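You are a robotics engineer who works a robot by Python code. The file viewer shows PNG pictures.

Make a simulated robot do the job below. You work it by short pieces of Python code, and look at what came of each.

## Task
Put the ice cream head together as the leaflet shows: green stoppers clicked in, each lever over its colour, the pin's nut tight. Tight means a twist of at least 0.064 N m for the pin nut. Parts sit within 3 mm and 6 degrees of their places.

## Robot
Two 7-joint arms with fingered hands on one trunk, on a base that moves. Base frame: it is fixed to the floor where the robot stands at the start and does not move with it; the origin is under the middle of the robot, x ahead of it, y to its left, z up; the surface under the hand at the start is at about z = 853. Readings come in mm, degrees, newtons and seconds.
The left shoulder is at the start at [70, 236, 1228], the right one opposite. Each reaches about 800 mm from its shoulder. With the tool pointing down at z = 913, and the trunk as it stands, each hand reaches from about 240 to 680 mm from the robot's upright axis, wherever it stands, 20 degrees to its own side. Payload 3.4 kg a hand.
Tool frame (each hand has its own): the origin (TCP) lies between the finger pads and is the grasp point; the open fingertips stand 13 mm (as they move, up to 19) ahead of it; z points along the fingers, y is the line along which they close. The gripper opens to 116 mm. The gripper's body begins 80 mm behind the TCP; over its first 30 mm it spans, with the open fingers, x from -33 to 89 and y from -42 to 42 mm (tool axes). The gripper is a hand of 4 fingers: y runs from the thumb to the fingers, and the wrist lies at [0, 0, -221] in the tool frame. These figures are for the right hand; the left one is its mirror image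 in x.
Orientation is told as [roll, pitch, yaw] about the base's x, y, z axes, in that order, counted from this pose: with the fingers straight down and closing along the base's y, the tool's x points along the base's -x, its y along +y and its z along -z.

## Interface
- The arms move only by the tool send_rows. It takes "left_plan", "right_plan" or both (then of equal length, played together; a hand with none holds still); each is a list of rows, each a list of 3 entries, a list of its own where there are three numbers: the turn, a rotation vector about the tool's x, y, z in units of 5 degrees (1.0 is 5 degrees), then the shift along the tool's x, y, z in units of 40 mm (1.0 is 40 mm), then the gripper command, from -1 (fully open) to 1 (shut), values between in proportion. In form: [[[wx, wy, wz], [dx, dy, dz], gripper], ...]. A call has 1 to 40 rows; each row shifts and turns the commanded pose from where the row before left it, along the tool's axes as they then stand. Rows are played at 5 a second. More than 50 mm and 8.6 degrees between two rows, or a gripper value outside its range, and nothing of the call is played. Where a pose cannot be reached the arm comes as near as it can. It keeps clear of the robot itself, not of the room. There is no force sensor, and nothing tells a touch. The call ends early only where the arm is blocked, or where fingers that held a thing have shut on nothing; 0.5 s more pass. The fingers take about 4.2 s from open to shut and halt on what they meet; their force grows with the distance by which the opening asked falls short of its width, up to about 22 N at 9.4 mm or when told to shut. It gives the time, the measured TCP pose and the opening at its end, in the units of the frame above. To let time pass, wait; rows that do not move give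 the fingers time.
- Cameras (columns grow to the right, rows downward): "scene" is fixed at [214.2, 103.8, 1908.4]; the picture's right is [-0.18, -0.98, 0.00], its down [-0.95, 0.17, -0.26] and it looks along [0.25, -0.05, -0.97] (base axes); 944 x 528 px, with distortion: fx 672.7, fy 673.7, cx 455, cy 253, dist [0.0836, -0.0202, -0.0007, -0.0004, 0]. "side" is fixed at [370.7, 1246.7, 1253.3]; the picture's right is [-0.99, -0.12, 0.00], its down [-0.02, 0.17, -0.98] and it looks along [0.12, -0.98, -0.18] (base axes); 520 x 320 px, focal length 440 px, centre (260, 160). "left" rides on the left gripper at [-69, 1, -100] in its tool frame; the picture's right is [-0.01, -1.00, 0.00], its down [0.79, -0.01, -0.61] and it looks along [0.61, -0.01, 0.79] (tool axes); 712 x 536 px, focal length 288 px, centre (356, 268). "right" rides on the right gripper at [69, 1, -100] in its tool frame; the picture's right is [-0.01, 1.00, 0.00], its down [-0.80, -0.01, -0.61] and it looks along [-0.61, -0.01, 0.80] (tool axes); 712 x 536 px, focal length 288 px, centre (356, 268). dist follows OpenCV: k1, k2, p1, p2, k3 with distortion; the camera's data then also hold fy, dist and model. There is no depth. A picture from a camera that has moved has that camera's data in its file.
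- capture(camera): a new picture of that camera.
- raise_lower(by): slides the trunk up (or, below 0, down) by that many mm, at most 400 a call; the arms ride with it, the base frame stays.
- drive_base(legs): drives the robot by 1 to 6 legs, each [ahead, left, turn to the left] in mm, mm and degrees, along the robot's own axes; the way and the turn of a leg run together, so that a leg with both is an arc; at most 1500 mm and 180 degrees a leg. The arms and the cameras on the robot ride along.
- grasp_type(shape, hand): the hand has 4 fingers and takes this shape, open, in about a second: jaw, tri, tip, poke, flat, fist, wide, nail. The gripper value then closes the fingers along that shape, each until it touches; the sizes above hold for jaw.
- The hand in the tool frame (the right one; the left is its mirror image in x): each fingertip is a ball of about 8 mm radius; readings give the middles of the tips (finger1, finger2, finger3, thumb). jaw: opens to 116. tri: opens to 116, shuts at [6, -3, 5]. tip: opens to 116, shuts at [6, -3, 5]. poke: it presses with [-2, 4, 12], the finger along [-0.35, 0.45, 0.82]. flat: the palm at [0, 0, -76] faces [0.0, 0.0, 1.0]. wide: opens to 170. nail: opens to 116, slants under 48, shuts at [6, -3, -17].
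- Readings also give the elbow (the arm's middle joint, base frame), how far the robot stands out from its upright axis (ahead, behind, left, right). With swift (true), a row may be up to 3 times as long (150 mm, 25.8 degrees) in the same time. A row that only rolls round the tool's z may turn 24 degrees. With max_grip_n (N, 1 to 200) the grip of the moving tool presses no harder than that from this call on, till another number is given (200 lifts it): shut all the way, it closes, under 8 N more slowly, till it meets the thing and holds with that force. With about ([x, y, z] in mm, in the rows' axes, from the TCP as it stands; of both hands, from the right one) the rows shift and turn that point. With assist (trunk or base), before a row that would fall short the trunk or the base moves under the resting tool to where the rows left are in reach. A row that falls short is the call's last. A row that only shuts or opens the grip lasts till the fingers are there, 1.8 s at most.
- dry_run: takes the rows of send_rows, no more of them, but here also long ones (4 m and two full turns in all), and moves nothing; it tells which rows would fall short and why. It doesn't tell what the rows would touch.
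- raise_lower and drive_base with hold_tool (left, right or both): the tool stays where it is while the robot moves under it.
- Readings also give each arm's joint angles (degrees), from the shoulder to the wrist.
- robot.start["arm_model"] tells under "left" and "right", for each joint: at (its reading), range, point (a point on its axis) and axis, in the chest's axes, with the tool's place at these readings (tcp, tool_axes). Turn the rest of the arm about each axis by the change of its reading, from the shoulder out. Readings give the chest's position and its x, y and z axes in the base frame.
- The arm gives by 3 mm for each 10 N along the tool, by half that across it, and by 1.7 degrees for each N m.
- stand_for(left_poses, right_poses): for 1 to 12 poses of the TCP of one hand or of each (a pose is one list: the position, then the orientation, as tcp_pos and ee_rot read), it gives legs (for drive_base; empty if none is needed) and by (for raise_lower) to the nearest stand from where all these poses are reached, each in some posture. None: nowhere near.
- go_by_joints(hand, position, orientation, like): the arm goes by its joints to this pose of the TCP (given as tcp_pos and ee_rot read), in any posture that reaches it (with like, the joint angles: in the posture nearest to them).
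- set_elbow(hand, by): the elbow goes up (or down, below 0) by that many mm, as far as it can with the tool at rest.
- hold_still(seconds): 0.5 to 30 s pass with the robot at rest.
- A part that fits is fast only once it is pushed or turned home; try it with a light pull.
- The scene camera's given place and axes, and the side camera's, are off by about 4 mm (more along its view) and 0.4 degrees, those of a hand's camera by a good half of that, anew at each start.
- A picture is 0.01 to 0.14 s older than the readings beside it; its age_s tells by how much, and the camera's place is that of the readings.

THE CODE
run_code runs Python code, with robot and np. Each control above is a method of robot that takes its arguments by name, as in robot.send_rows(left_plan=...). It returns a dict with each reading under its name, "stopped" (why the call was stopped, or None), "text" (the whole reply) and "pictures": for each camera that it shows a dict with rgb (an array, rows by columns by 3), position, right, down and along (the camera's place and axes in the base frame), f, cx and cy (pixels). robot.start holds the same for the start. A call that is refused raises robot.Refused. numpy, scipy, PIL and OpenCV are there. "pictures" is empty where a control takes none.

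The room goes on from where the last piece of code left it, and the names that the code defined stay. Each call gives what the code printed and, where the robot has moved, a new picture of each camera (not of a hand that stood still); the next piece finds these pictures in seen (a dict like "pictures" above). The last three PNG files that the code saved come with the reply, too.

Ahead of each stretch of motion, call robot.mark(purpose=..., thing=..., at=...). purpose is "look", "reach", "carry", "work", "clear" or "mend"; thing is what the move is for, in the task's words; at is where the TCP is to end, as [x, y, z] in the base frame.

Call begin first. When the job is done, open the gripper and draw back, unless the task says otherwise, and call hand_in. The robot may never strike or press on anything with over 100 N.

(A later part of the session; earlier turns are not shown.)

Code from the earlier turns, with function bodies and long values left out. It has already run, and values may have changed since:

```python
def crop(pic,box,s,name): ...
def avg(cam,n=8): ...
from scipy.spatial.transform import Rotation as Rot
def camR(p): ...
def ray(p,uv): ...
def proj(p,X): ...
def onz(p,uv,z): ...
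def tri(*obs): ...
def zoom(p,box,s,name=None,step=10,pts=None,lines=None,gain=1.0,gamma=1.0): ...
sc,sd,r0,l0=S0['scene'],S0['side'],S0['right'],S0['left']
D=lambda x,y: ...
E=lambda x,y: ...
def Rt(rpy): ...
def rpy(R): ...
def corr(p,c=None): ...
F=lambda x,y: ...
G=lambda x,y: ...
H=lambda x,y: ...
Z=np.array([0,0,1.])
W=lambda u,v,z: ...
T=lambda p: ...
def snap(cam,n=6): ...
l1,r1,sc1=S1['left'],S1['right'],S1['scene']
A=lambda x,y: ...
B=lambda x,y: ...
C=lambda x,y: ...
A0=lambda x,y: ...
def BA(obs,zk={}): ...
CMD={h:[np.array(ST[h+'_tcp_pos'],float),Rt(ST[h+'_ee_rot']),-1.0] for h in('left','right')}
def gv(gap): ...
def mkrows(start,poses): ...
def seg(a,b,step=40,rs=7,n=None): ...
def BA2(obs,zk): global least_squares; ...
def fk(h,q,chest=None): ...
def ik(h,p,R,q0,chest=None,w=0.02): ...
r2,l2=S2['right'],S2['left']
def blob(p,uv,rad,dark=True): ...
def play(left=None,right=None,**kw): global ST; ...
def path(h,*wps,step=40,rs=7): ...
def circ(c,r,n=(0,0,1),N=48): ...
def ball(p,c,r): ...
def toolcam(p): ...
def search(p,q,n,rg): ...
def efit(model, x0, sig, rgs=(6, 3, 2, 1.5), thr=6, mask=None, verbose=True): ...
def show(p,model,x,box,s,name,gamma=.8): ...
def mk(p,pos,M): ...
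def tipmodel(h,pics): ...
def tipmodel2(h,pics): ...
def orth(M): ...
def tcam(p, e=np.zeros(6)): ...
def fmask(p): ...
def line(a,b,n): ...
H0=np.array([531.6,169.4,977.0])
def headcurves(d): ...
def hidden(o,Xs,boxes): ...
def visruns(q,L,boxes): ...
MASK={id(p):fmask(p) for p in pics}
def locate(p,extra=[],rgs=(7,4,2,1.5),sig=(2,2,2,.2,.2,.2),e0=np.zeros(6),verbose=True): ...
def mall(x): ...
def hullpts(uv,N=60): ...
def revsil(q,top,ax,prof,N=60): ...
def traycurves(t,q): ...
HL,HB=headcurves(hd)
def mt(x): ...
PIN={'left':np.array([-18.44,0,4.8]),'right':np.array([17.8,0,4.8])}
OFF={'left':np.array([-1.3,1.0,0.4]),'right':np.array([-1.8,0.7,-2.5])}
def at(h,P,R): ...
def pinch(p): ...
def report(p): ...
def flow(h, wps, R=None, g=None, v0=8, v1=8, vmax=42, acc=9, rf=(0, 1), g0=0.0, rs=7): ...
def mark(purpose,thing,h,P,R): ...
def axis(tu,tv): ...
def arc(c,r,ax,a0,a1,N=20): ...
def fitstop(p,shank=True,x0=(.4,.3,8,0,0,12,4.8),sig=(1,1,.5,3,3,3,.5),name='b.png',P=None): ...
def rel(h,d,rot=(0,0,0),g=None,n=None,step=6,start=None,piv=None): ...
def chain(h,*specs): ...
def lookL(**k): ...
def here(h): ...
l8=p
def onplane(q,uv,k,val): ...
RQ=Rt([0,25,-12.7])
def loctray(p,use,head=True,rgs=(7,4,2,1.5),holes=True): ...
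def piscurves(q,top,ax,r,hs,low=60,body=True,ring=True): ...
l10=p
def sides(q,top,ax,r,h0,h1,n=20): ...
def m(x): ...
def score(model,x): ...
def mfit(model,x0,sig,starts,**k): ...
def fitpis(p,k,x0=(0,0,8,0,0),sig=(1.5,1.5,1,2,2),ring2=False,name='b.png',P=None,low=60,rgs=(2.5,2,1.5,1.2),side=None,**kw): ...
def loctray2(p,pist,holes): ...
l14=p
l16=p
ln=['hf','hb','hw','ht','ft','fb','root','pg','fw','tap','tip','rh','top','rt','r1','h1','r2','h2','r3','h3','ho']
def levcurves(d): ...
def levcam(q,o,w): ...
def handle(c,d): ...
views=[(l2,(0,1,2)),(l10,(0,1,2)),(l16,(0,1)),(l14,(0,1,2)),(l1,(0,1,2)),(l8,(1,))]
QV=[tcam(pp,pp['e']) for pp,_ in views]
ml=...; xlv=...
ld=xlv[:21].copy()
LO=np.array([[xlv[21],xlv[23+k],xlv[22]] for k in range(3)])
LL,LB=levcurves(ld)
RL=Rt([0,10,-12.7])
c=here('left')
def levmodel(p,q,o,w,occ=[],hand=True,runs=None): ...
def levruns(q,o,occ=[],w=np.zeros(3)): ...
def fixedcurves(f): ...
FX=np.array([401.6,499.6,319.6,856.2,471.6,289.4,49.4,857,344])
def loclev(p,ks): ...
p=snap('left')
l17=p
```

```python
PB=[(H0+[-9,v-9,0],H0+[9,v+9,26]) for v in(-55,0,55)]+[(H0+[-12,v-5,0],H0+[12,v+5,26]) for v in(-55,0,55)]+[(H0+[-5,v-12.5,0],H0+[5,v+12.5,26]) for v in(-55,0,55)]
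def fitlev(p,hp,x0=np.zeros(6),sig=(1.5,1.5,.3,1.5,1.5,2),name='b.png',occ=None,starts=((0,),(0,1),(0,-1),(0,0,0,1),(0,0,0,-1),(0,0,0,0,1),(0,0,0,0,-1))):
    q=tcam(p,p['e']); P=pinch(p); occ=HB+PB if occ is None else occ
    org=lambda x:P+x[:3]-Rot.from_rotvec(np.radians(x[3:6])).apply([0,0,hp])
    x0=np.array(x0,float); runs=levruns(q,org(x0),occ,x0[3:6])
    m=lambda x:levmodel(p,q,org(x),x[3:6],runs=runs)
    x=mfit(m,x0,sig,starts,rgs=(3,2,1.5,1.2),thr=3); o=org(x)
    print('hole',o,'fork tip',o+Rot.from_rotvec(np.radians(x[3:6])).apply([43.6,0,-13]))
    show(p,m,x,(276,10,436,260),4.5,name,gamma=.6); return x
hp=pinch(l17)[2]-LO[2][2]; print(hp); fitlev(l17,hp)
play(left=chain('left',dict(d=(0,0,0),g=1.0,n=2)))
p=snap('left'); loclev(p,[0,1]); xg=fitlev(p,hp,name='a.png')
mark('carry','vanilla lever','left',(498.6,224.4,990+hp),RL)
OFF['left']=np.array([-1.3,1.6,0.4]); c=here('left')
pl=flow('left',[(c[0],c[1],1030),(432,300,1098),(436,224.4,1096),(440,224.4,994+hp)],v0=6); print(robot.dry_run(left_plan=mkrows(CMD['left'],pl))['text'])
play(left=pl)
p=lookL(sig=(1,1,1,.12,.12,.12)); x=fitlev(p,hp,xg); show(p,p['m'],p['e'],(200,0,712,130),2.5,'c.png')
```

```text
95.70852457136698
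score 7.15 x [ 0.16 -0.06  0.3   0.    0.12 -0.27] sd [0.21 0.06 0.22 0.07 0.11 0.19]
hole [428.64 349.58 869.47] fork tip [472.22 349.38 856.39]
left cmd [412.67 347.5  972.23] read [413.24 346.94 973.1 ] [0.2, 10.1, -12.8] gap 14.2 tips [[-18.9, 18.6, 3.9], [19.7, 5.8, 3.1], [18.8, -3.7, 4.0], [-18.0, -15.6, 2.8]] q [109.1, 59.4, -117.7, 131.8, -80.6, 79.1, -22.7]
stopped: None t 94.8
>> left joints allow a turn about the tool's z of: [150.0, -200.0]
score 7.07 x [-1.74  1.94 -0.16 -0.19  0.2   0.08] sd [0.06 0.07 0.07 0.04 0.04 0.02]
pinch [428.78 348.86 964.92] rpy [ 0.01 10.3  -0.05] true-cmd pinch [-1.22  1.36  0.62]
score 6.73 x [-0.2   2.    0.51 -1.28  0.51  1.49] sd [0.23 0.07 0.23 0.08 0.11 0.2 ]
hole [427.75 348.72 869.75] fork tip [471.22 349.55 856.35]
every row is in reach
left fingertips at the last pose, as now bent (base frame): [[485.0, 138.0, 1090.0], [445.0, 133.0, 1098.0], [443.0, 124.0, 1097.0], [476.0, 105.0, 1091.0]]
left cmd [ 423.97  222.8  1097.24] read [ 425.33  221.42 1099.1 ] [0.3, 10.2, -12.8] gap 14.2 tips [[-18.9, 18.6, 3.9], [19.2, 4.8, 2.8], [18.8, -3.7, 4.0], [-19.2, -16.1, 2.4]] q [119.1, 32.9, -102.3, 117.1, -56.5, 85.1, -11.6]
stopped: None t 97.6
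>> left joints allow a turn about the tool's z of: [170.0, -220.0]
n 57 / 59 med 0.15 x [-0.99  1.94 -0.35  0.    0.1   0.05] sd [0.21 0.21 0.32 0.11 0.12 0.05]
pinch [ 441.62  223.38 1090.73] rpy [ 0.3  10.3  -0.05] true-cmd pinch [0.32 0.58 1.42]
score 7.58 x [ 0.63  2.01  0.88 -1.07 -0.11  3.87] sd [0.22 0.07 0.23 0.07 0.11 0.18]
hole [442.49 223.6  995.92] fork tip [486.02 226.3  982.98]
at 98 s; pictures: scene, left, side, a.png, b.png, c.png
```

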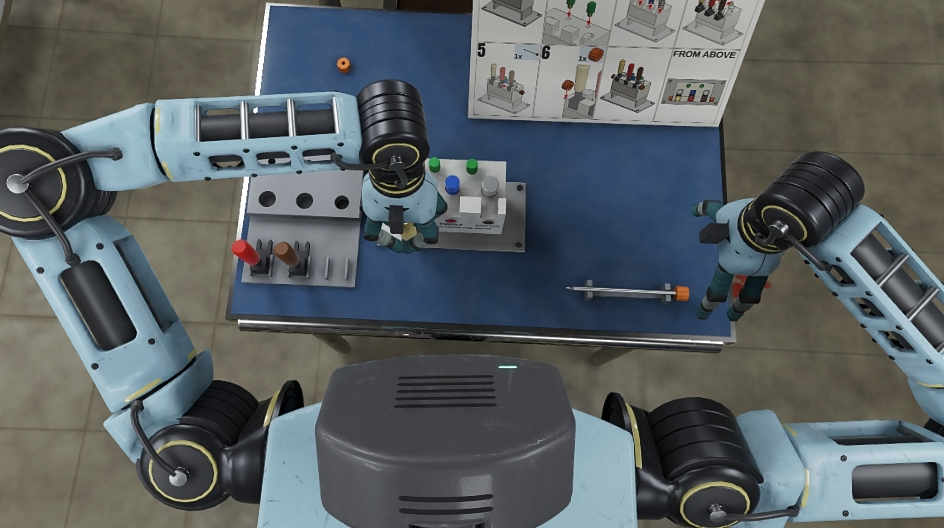

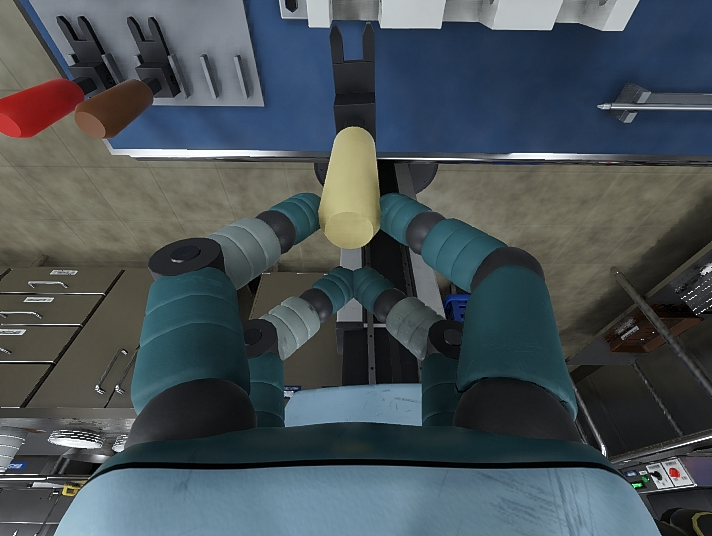

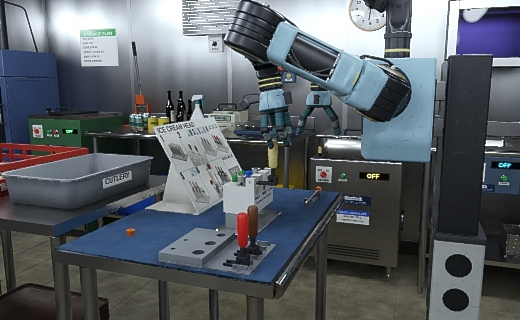

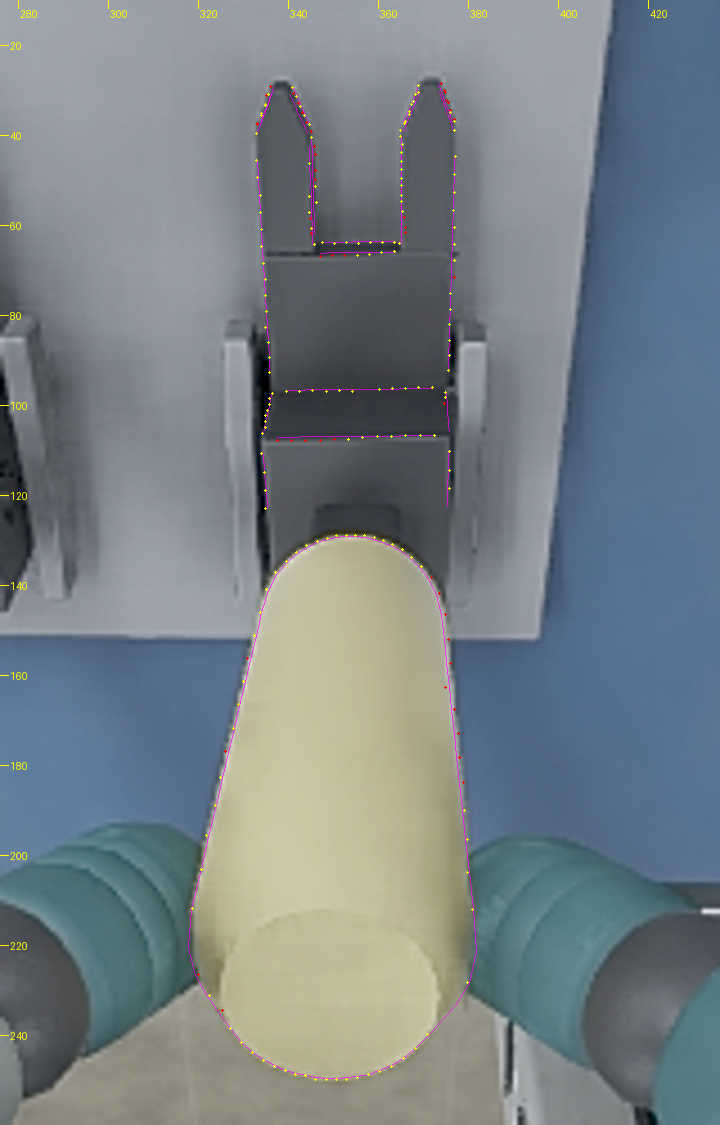

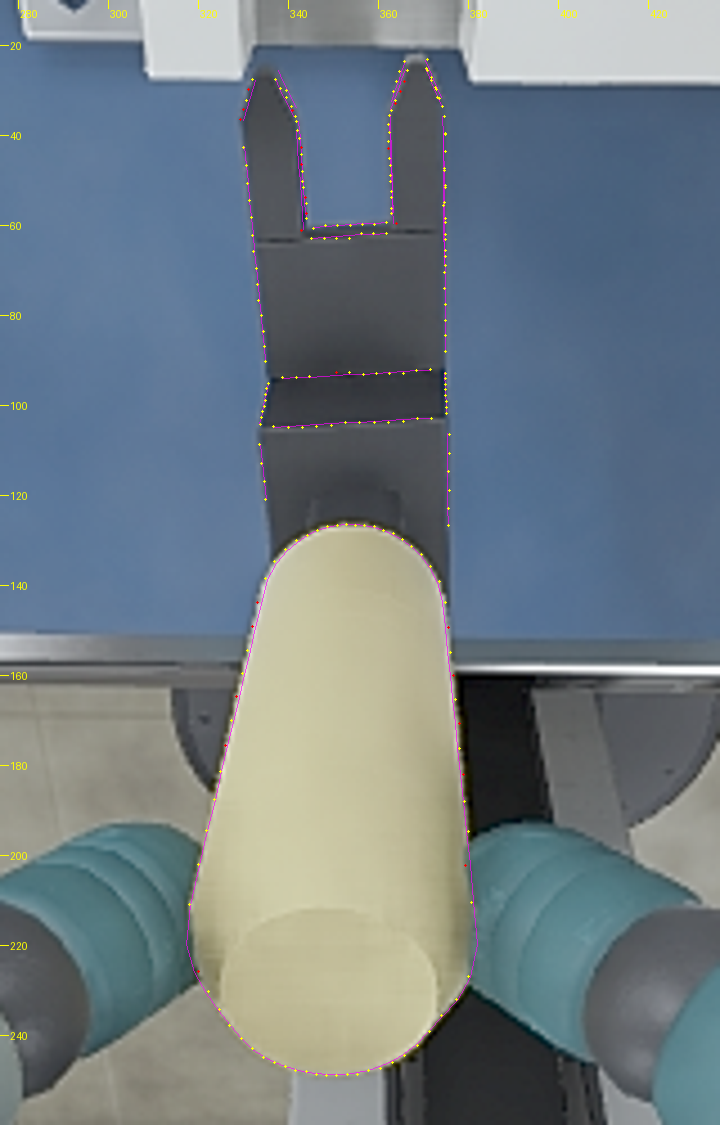

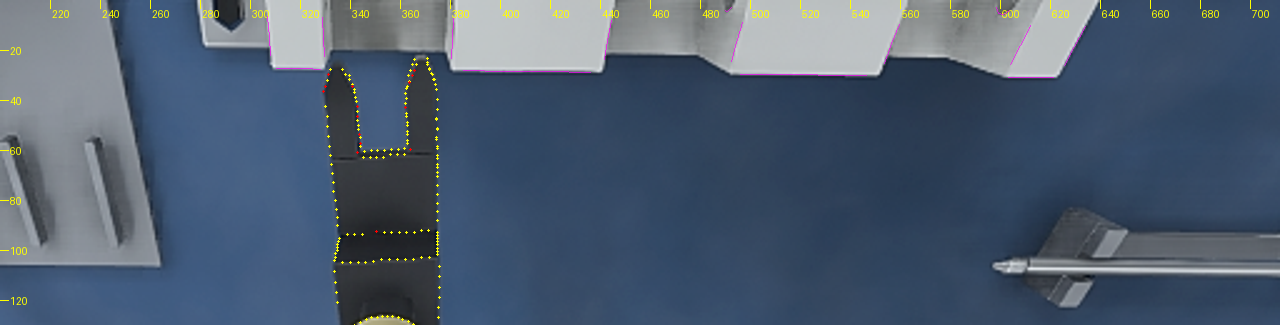

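```python
l18=p
play(left=chain('left',dict(d=(1,-1.0,-1),rot=(1.07,0,-3.9),n=2),dict(d=(26,0,-2.5),n=5)))
p=lookL(sig=(1,1,1,.15,.15,.15)); x=fitlev(p,hp,(.6,2,.5,0,0,0))
```

```text
left cmd [ 451.01  222.83 1093.75] read [ 452.51  220.89 1092.9 ] [1.3, 10.0, -16.5] gap 14.2 tips [[-18.9, 18.6, 3.9], [19.2, 4.8, 2.8], [18.8, -3.7, 4.0], [-17.9, -15.3, 2.5]] q [117.0, 30.0, -102.8, 110.9, -58.7, 87.4, -18.0]
stopped: None t 99.6
>> left joints allow a turn about the tool's z of: [160.0, -220.0]
n 153 / 163 med 0.18 x [-1.23  1.61  0.46  0.06  0.15  0.12] sd [0.23 0.18 0.24 0.1  0.14 0.05]
pinch [ 468.55  221.5  1085.38] rpy [ 1.35 10.15 -3.67] true-cmd pinch [ 0.25 -0.3  -0.43]
score 6.01 x [-0.04  1.92  0.62  0.57  0.83 -0.69] sd [0.23 0.07 0.24 0.07 0.14 0.17]
hole [467.13 224.38 990.31] fork tip [510.53 223.99 976.67]
at 100 s; pictures: scene, left, side, b.png
```

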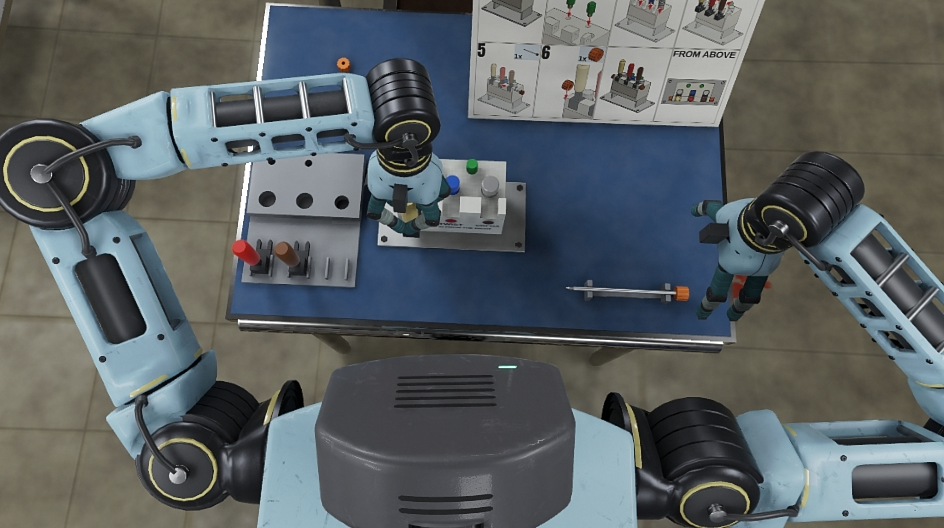

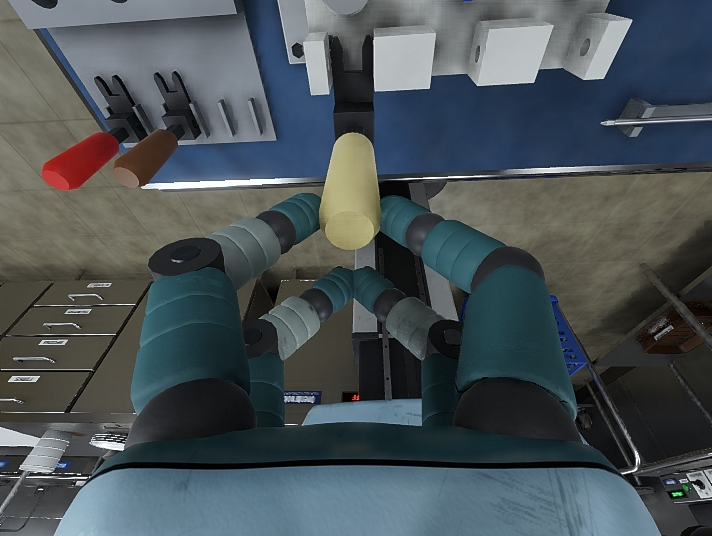

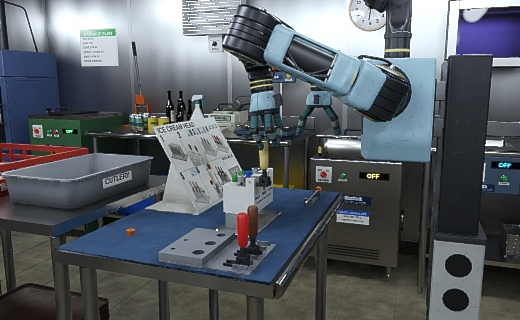

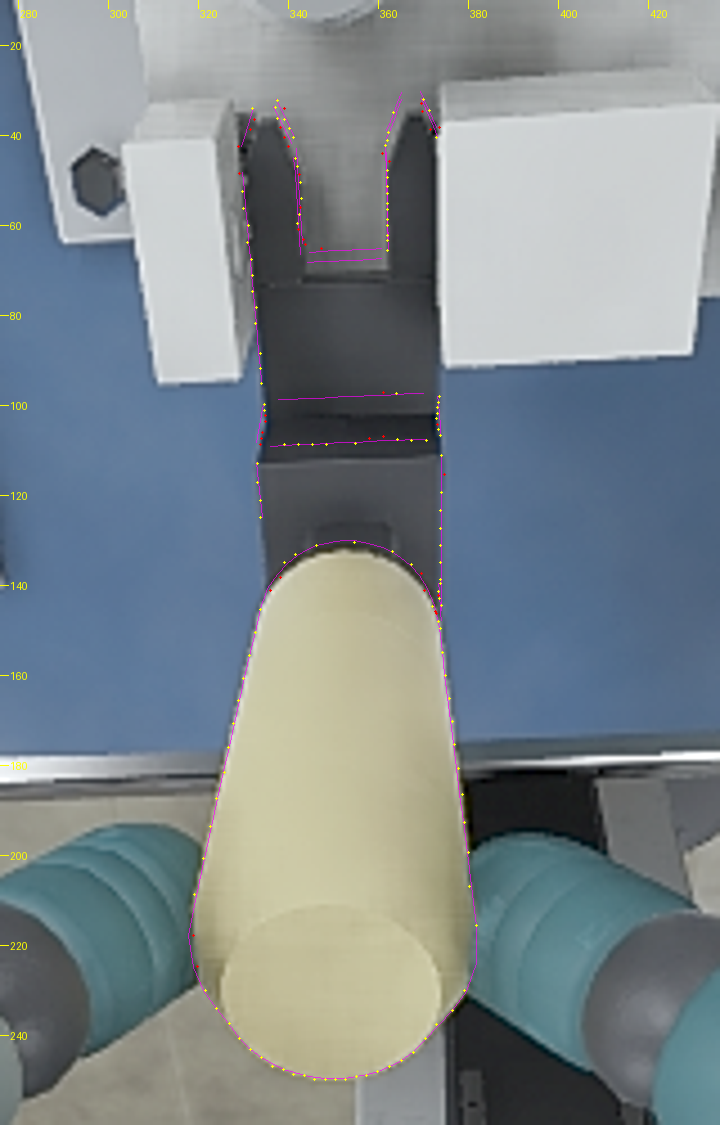

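```python
STS=[(0,0,0,0,a) for a in(-2,-1,0,1,2,3,4)]+[(0,1),(0,-1),(0,0,0,1),(0,0,0,-1)]
x=fitlev(p,hp,(.3,2,.5,0.5,1.5,0),starts=STS)
zoom(snap('side'),(225,125,295,200),11,'a.png',gamma=.6)
```

```text
score 8.68 x [ 0.14  1.93  0.86  0.59  2.24 -0.93] sd [0.21 0.07 0.23 0.07 0.11 0.18]
hole [464.96 224.44 990.61] fork tip [508.02 223.88 975.92]
at 100 s; pictures: b.png, a.png
```

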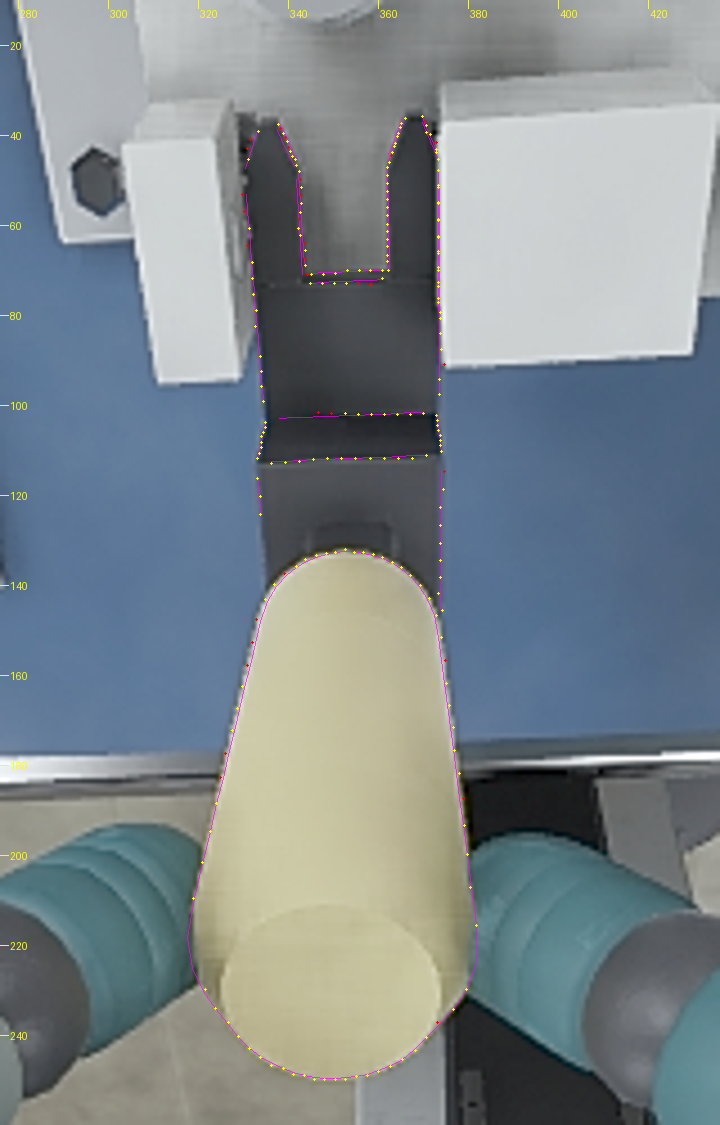

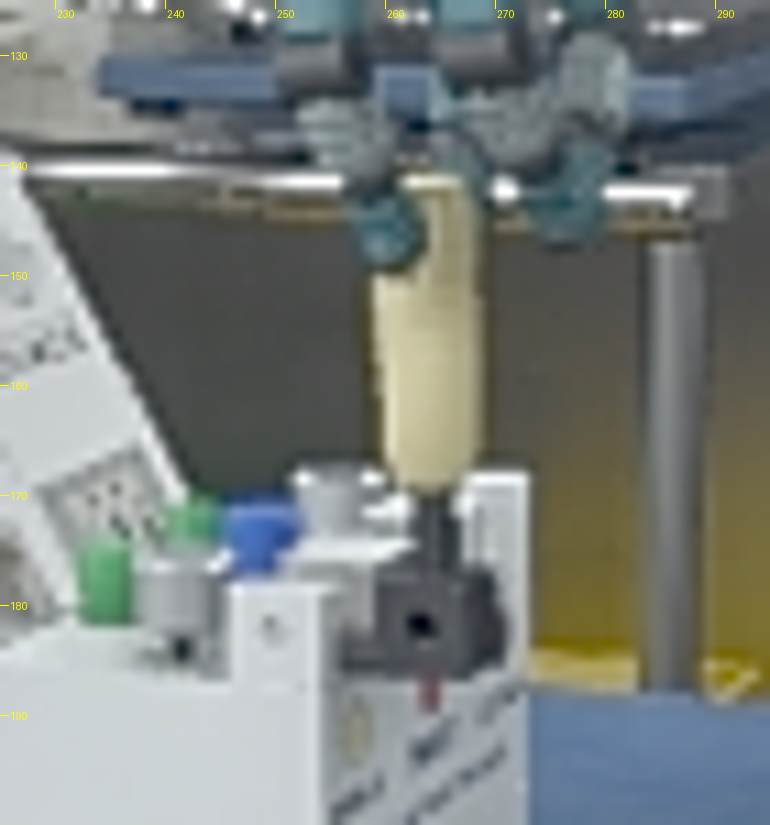

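```python
play(left=chain('left',dict(d=(-1.5,1.0,1.2),rot=(-.6,-2.3,.9),n=2),dict(d=(9.5,0,0),n=3)))
p=lookL(sig=(1,1,1,.15,.15,.15)); x=fitlev(p,hp,(.3,2,.6,0,0,0),starts=STS)
```

```text
left cmd [ 458.69  223.64 1094.24] read [ 459.21  222.09 1095.3 ] [0.8, 8.0, -15.7] gap 14.2 tips [[-18.9, 18.6, 3.9], [19.2, 4.8, 2.8], [18.8, -3.7, 4.0], [-17.9, -15.3, 2.5]] q [117.4, 31.0, -102.8, 111.5, -60.2, 86.6, -17.7]
stopped: None t 101.2
>> left joints allow a turn about the tool's z of: [160.0, -220.0]
n 185 / 217 med 0.21 x [-1.27  2.53 -0.79  0.04  0.07 -0.02] sd [0.22 0.18 0.23 0.1  0.13 0.05]
pinch [ 475.5   223.76 1087.17] rpy [ 0.83  8.07 -3.02] true-cmd pinch [-0.8   0.96  0.16]
score 7.42 x [ 0.21  1.76  0.97 -0.69 -0.98 -0.47] sd [0.21 0.07 0.24 0.09 0.11 0.22]
hole [477.34 224.36 992.46] fork tip [521.16 223.85 980.21]
at 101 s; pictures: scene, left, side, b.png
```

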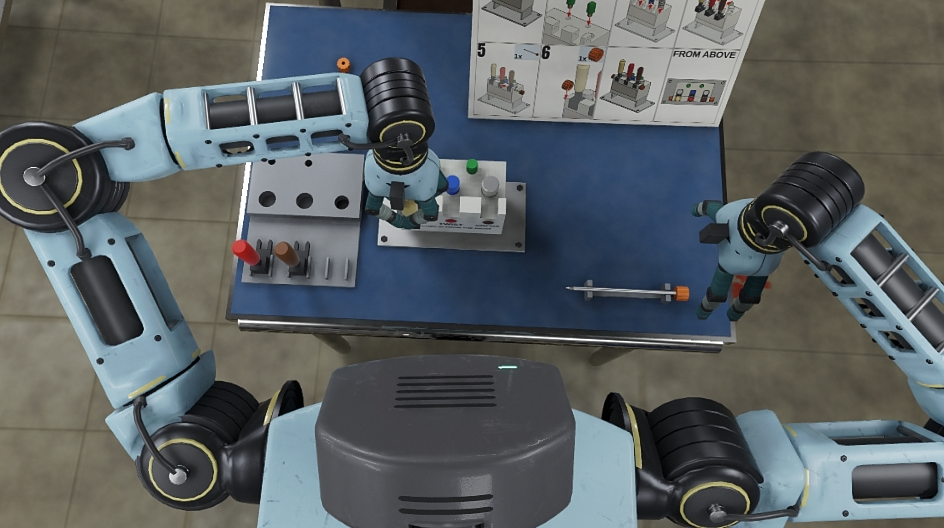

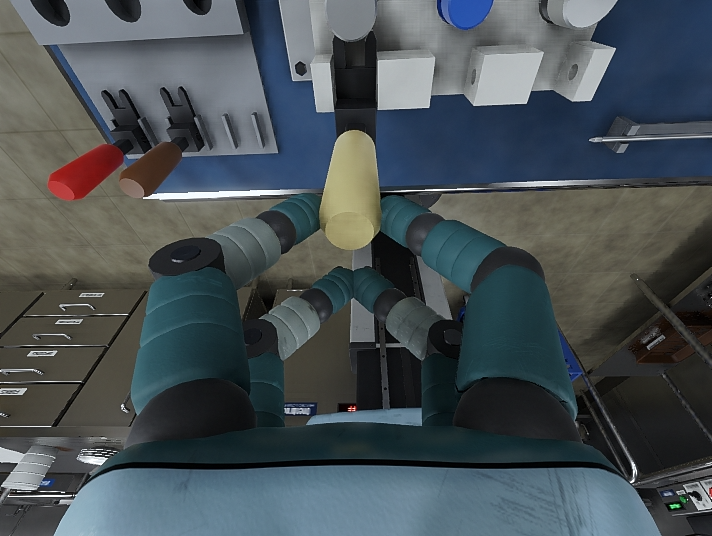

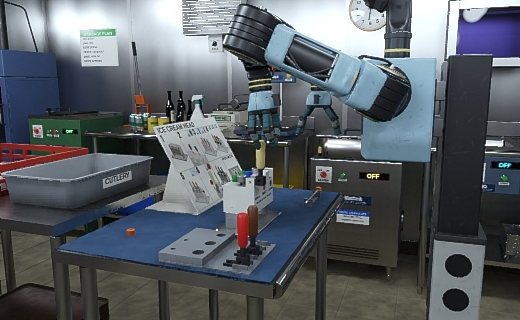

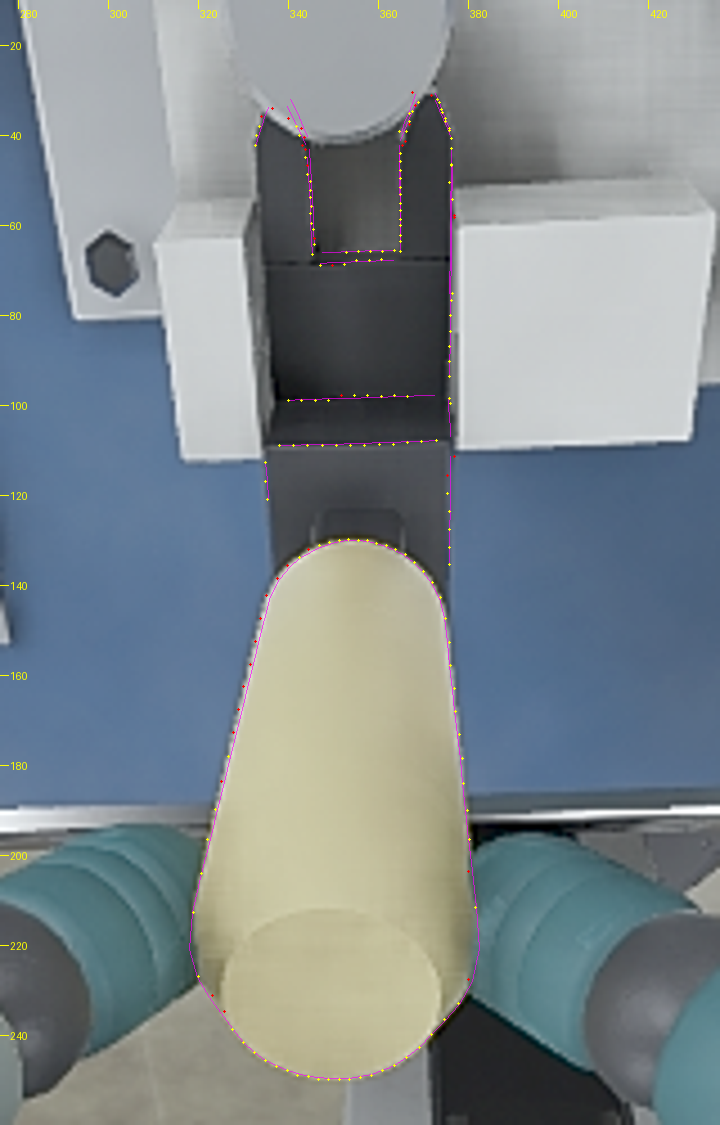

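```python
play(left=chain('left',dict(d=(1.4,-.7,-1.5),rot=(.45,1.05,.2),n=2),dict(d=(9,0,0),n=3)))
p=lookL(sig=(1,1,1,.15,.15,.15)); x=fitlev(p,hp,(.3,1.8,.7,0,0,0),starts=STS)
```

```text
left cmd [ 469.22  222.82 1093.06] read [ 469.96  220.31 1092.7 ] [1.0, 8.9, -15.2] gap 14.2 tips [[-18.9, 18.6, 3.9], [19.2, 4.8, 2.8], [18.8, -3.7, 4.0], [-17.9, -15.3, 2.5]] q [117.6, 29.4, -104.2, 108.1, -59.2, 86.7, -19.5]
stopped: None t 102.6
>> left joints allow a turn about the tool's z of: [160.0, -220.0]
n 193 / 247 med 0.23 x [-1.72  2.15  0.28  0.06  0.04  0.05] sd [0.23 0.18 0.21 0.1  0.13 0.06]
pinch [ 485.7   221.81 1085.37] rpy [ 1.06  8.95 -2.44] true-cmd pinch [-1.   -0.29 -0.14]
score 8.37 x [0.21 1.69 1.04 0.08 0.25 0.09] sd [0.21 0.07 0.23 0.08 0.11 0.27]
hole [485.49 223.63 990.7 ] fork tip [529.03 223.72 977.51]
at 103 s; pictures: scene, left, side, b.png
```

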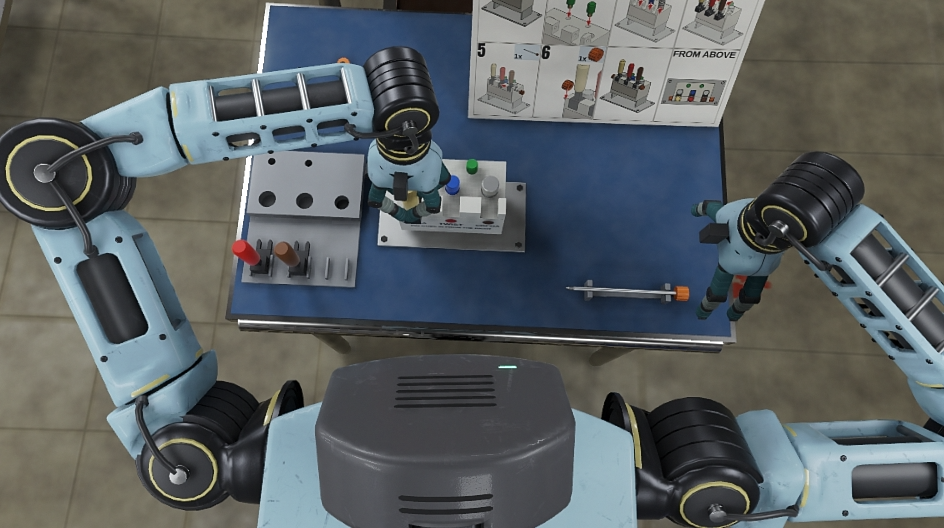

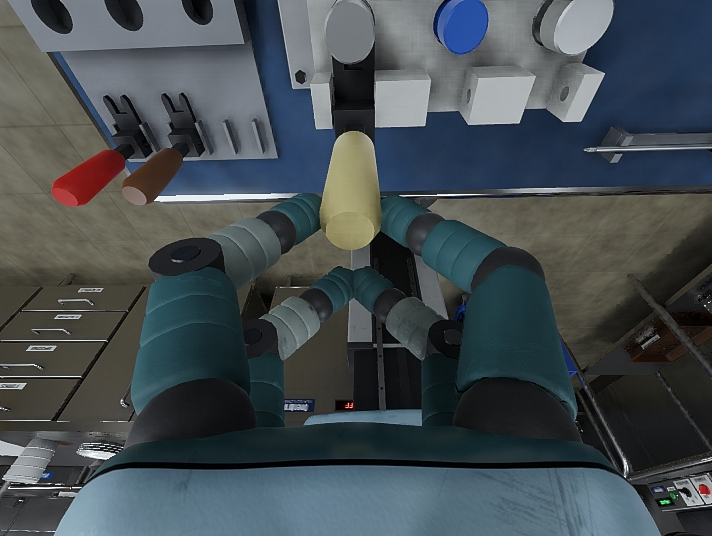

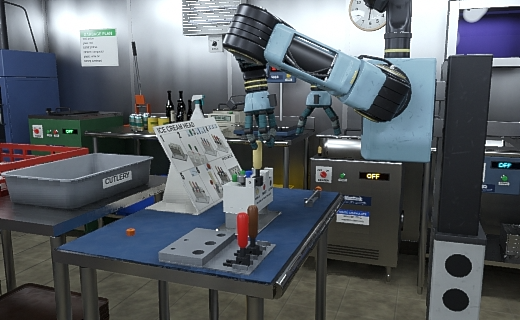

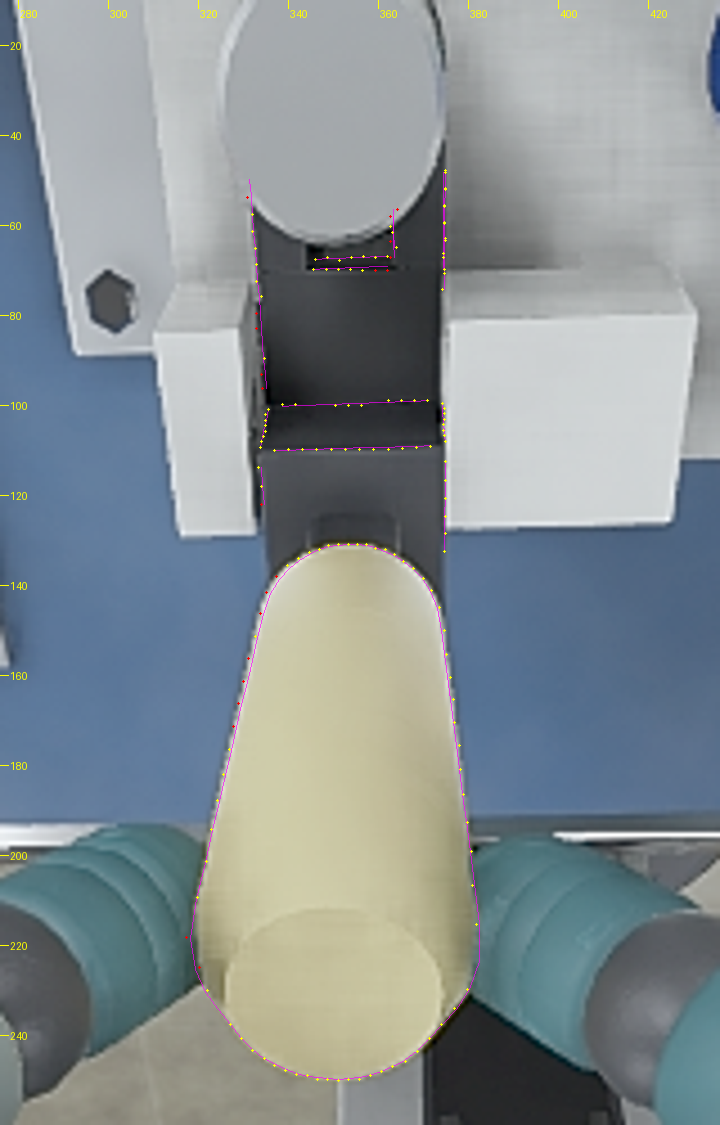

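```python
play(left=chain('left',dict(d=(4,.9,0.1),n=1),dict(d=(9.4,0,0),n=3)))
p=lookL(sig=(1,1,1,.15,.15,.15)); x=fitlev(p,hp,(.3,1.7,.7,0,0,0),starts=STS)
```

```text
left cmd [ 482.62  223.72 1093.16] read [ 483.91  222.12 1093.8 ] [1.0, 8.9, -15.2] gap 14.2 tips [[-18.9, 18.6, 3.9], [19.2, 4.8, 2.8], [18.8, -3.7, 4.0], [-17.9, -15.3, 2.5]] q [116.9, 28.7, -104.3, 105.0, -59.7, 87.6, -21.6]
stopped: None t 103.9
>> left joints allow a turn about the tool's z of: [160.0, -220.0]
n 231 / 284 med 0.2 x [-1.56  1.71 -0.33 -0.01  0.2  -0.03] sd [0.24 0.18 0.2  0.1  0.12 0.06]
pinch [ 499.78  223.14 1085.81] rpy [ 0.98  9.1  -2.53] true-cmd pinch [-0.32  0.14  0.2 ]
score 8.19 x [ 0.2   1.74  1.03 -0.12  0.9  -0.52] sd [0.21 0.07 0.23 0.09 0.12 0.26]
hole [498.48 224.7  991.14] fork tip [541.87 224.28 977.46]
at 104 s; pictures: scene, left, side, b.png
```

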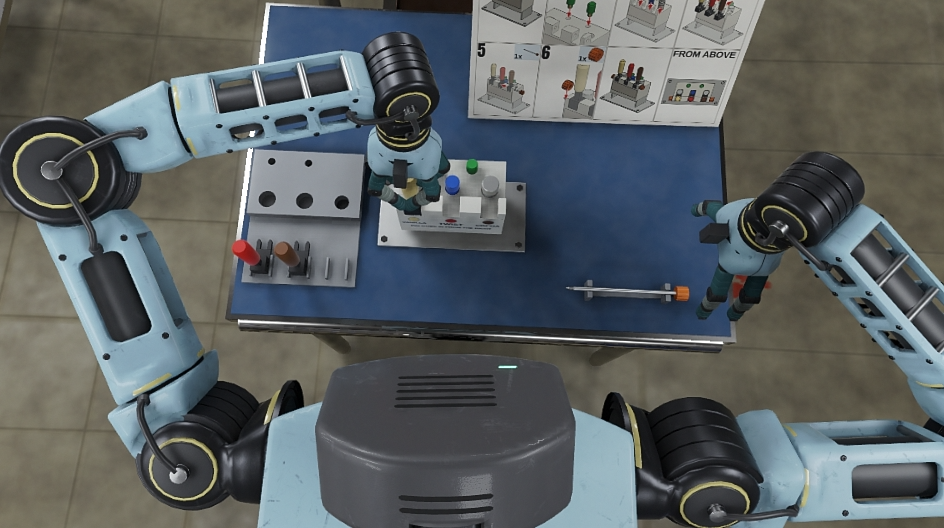

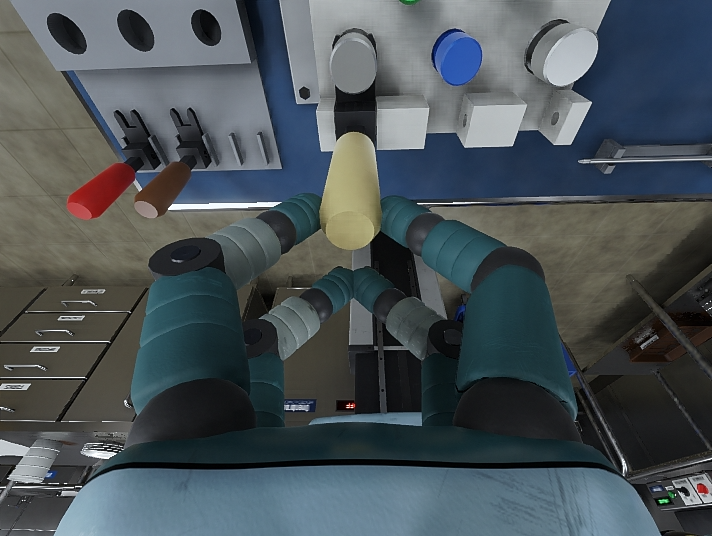

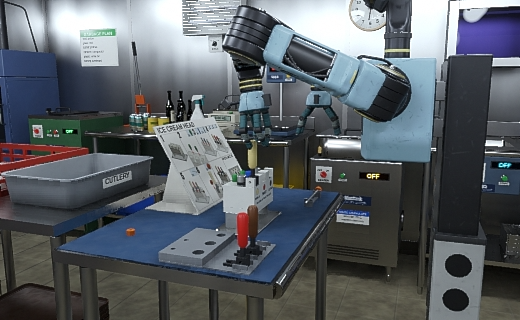

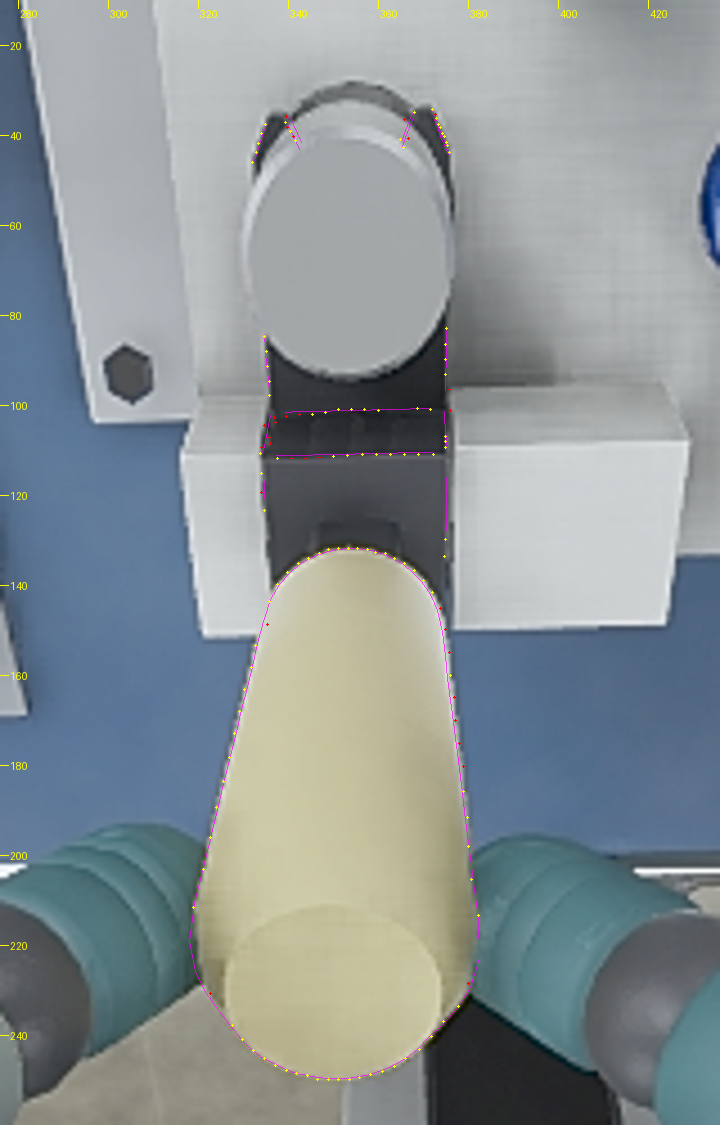

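```python
play(left=chain('left',dict(d=(0.2,0,-1.0),n=1)))
mark('clear','vanilla lever','left',(500,223,1085),RL)
play(left=chain('left',dict(d=(0,0,0),g=gv(34),n=1)))
def seatfit(p,v,name='b.png'):
    q=tcam(p,p['e']); o0=np.array([498.6,v,990.2]); runs=levruns(q,o0,HB+PB)
    m=lambda x:levmodel(p,q,o0+x[:3],x[3:6],runs=runs)
    x=mfit(m,np.zeros(6),(2,1,.3,1,1,1),[(0,),(1.2,),(-1.2,),(-2.5,)],rgs=(3,2,1.5,1.2),thr=3,mask={id(p):fmask(p)})
    c=proj(q,o0+[0,0,45]).astype(int); show(p,m,x,(c[0]-100,c[1]-130,c[0]+100,c[1]+110),4,name,gamma=.6); return x
p=lookL(sig=(1,1,1,.15,.15,.15)); seatfit(p,224.4);
```

```text
left cmd [ 482.82  223.72 1092.16] read [ 483.46  223.66 1092.4 ] [0.9, 8.8, -15.2] gap 14.2 tips [[-18.9, 18.6, 3.9], [19.2, 4.8, 2.8], [18.8, -3.7, 4.0], [-17.9, -15.3, 2.5]] q [116.7, 28.9, -104.4, 105.2, -59.9, 87.4, -21.7]
stopped: None t 104.8
>> left joints allow a turn about the tool's z of: [160.0, -220.0]
left cmd [ 482.82  223.72 1092.16] read [ 483.53  223.78 1092.6 ] [1.0, 8.8, -15.2] gap 33.5 tips [[-19.3, 24.4, 5.1], [19.3, 24.9, 3.7], [19.1, -24.2, 4.9], [-18.1, -24.6, 5.3]] q [116.8, 28.9, -104.4, 105.2, -59.9, 87.4, -21.6]
stopped: None t 106.2
>> left joints allow a turn about the tool's z of: [160.0, -220.0]
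n 232 / 284 med 0.21 x [-1.24  0.95 -0.54 -0.02  0.21 -0.04] sd [0.23 0.17 0.2  0.09 0.12 0.05]
pinch [ 499.74  224.04 1084.43] rpy [ 0.97  9.01 -2.55] true-cmd pinch [-0.56  1.04 -0.17]
score 9.36 x [ 0.04  0.06 -0.06  0.08  0.54 -0.53] sd [0.09 0.13 0.23 0.09 0.12 0.29]
at 106 s; pictures: scene, left, side, b.png
```

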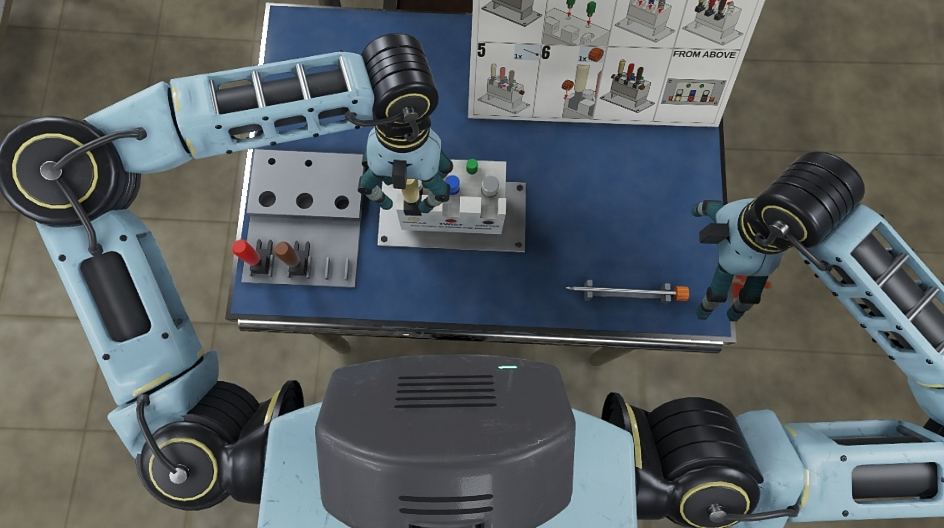

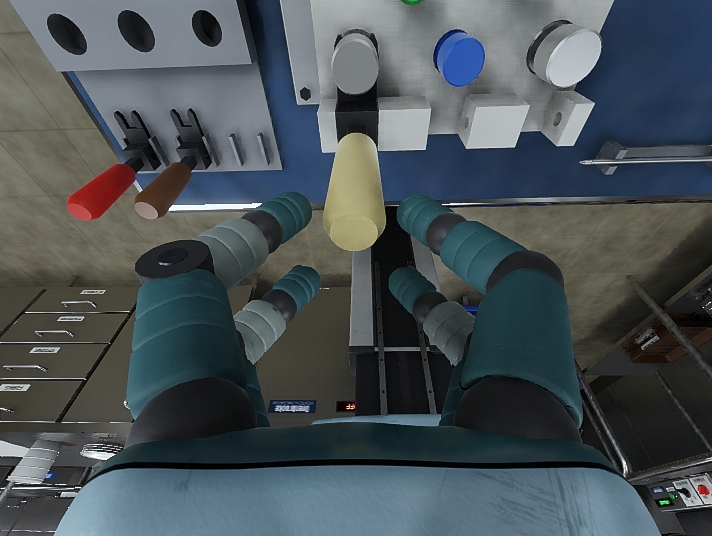

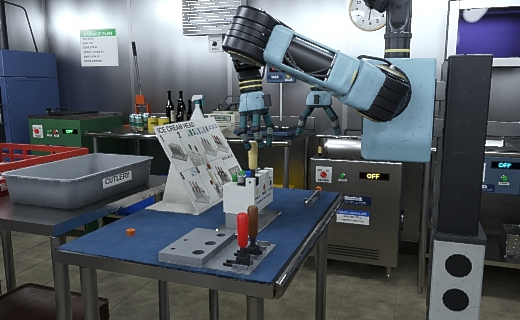

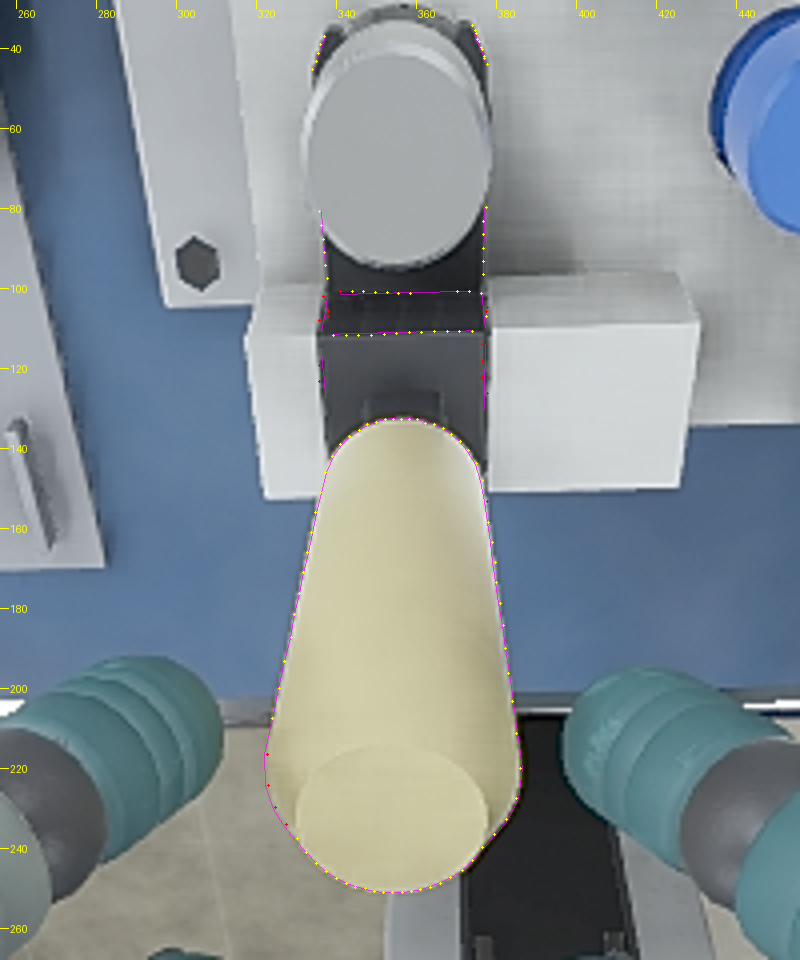

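```python
mark('reach','red lever','left',(428.5,469.5,964.5),RL)
OFF['left']=np.array([-1.6,2.4,0.5]); c=here('left')
pl=flow('left',[(c[0],c[1],1135),(480,290,1115),(428.5,469.5,1035),(428.5,469.5,1000),(428.5,469.5,964.6)],R=RL,rf=(.15,.7),v1=6)
print(robot.dry_run(left_plan=mkrows(CMD['left'],pl))['text'])
print(np.array([T(a+b@PIN['left']) for a,b,_ in pl]))
```

```text
every row is in reach
left fingertips at the last pose, as now bent (base frame): [[528.0, 385.0, 964.0], [492.0, 393.0, 972.0], [481.0, 345.0, 972.0], [516.0, 336.0, 964.0]]
[[ 500.3   223.   1092.54]
 [ 500.24  223.21 1106.83]
 [ 498.04  230.8  1125.64]
 [ 490.16  258.02 1123.64]
 [ 480.54  291.39 1111.28]
 [ 469.86  328.55 1095.85]
 [ 459.26  365.46 1079.78]
 [ 448.75  402.11 1063.09]
 [ 438.84  436.65 1045.03]
 [ 431.56  462.02 1026.61]
 [ 430.1   467.1  1003.69]
 [ 430.1   467.1   986.47]
 [ 430.1   467.1   975.99]
 [ 430.1   467.1   970.05]
 [ 430.1   467.1   964.1 ]]
at 106 s; pictures: scene, side
```

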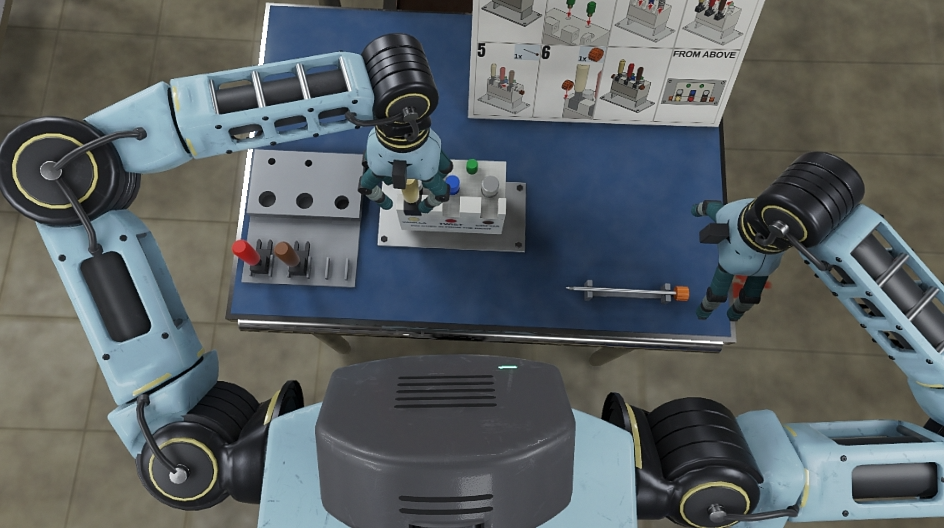

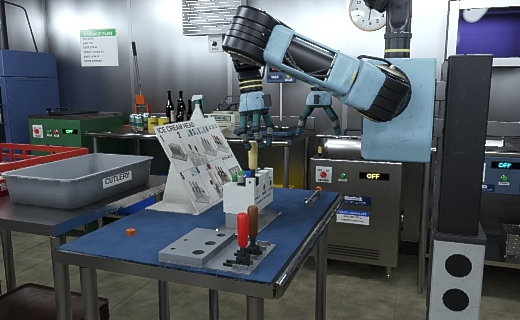

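```python
play(left=pl)
p=snap('left'); loclev(p,[0,1]); show(p,p['m'],p['e'],(200,0,712,300),2,'a.png',gamma=.6); l19=p
```

```text
left cmd [412.77 467.1  972.03] read [411.74 465.92 972.  ] [0.1, 10.1, -12.6] gap 33.6 tips [[-19.3, 24.4, 5.1], [19.3, 24.9, 3.7], [19.1, -24.2, 4.9], [-18.1, -24.6, 5.3]] q [107.5, 84.5, -115.6, 130.1, -87.0, 89.8, -45.3]
stopped: None t 110.3
>> left joints allow a turn about the tool's z of: [120.0, -210.0]
score 6.75 x [-1.03  2.34  0.45 -0.01  0.05  0.12] sd [0.09 0.05 0.09 0.03 0.04 0.04]
pinch [428.02 468.33 964.47] rpy [ 0.09 10.15  0.22] true-cmd pinch [-2.08  1.23  0.37]
at 110 s; pictures: scene, left, side, a.png
```

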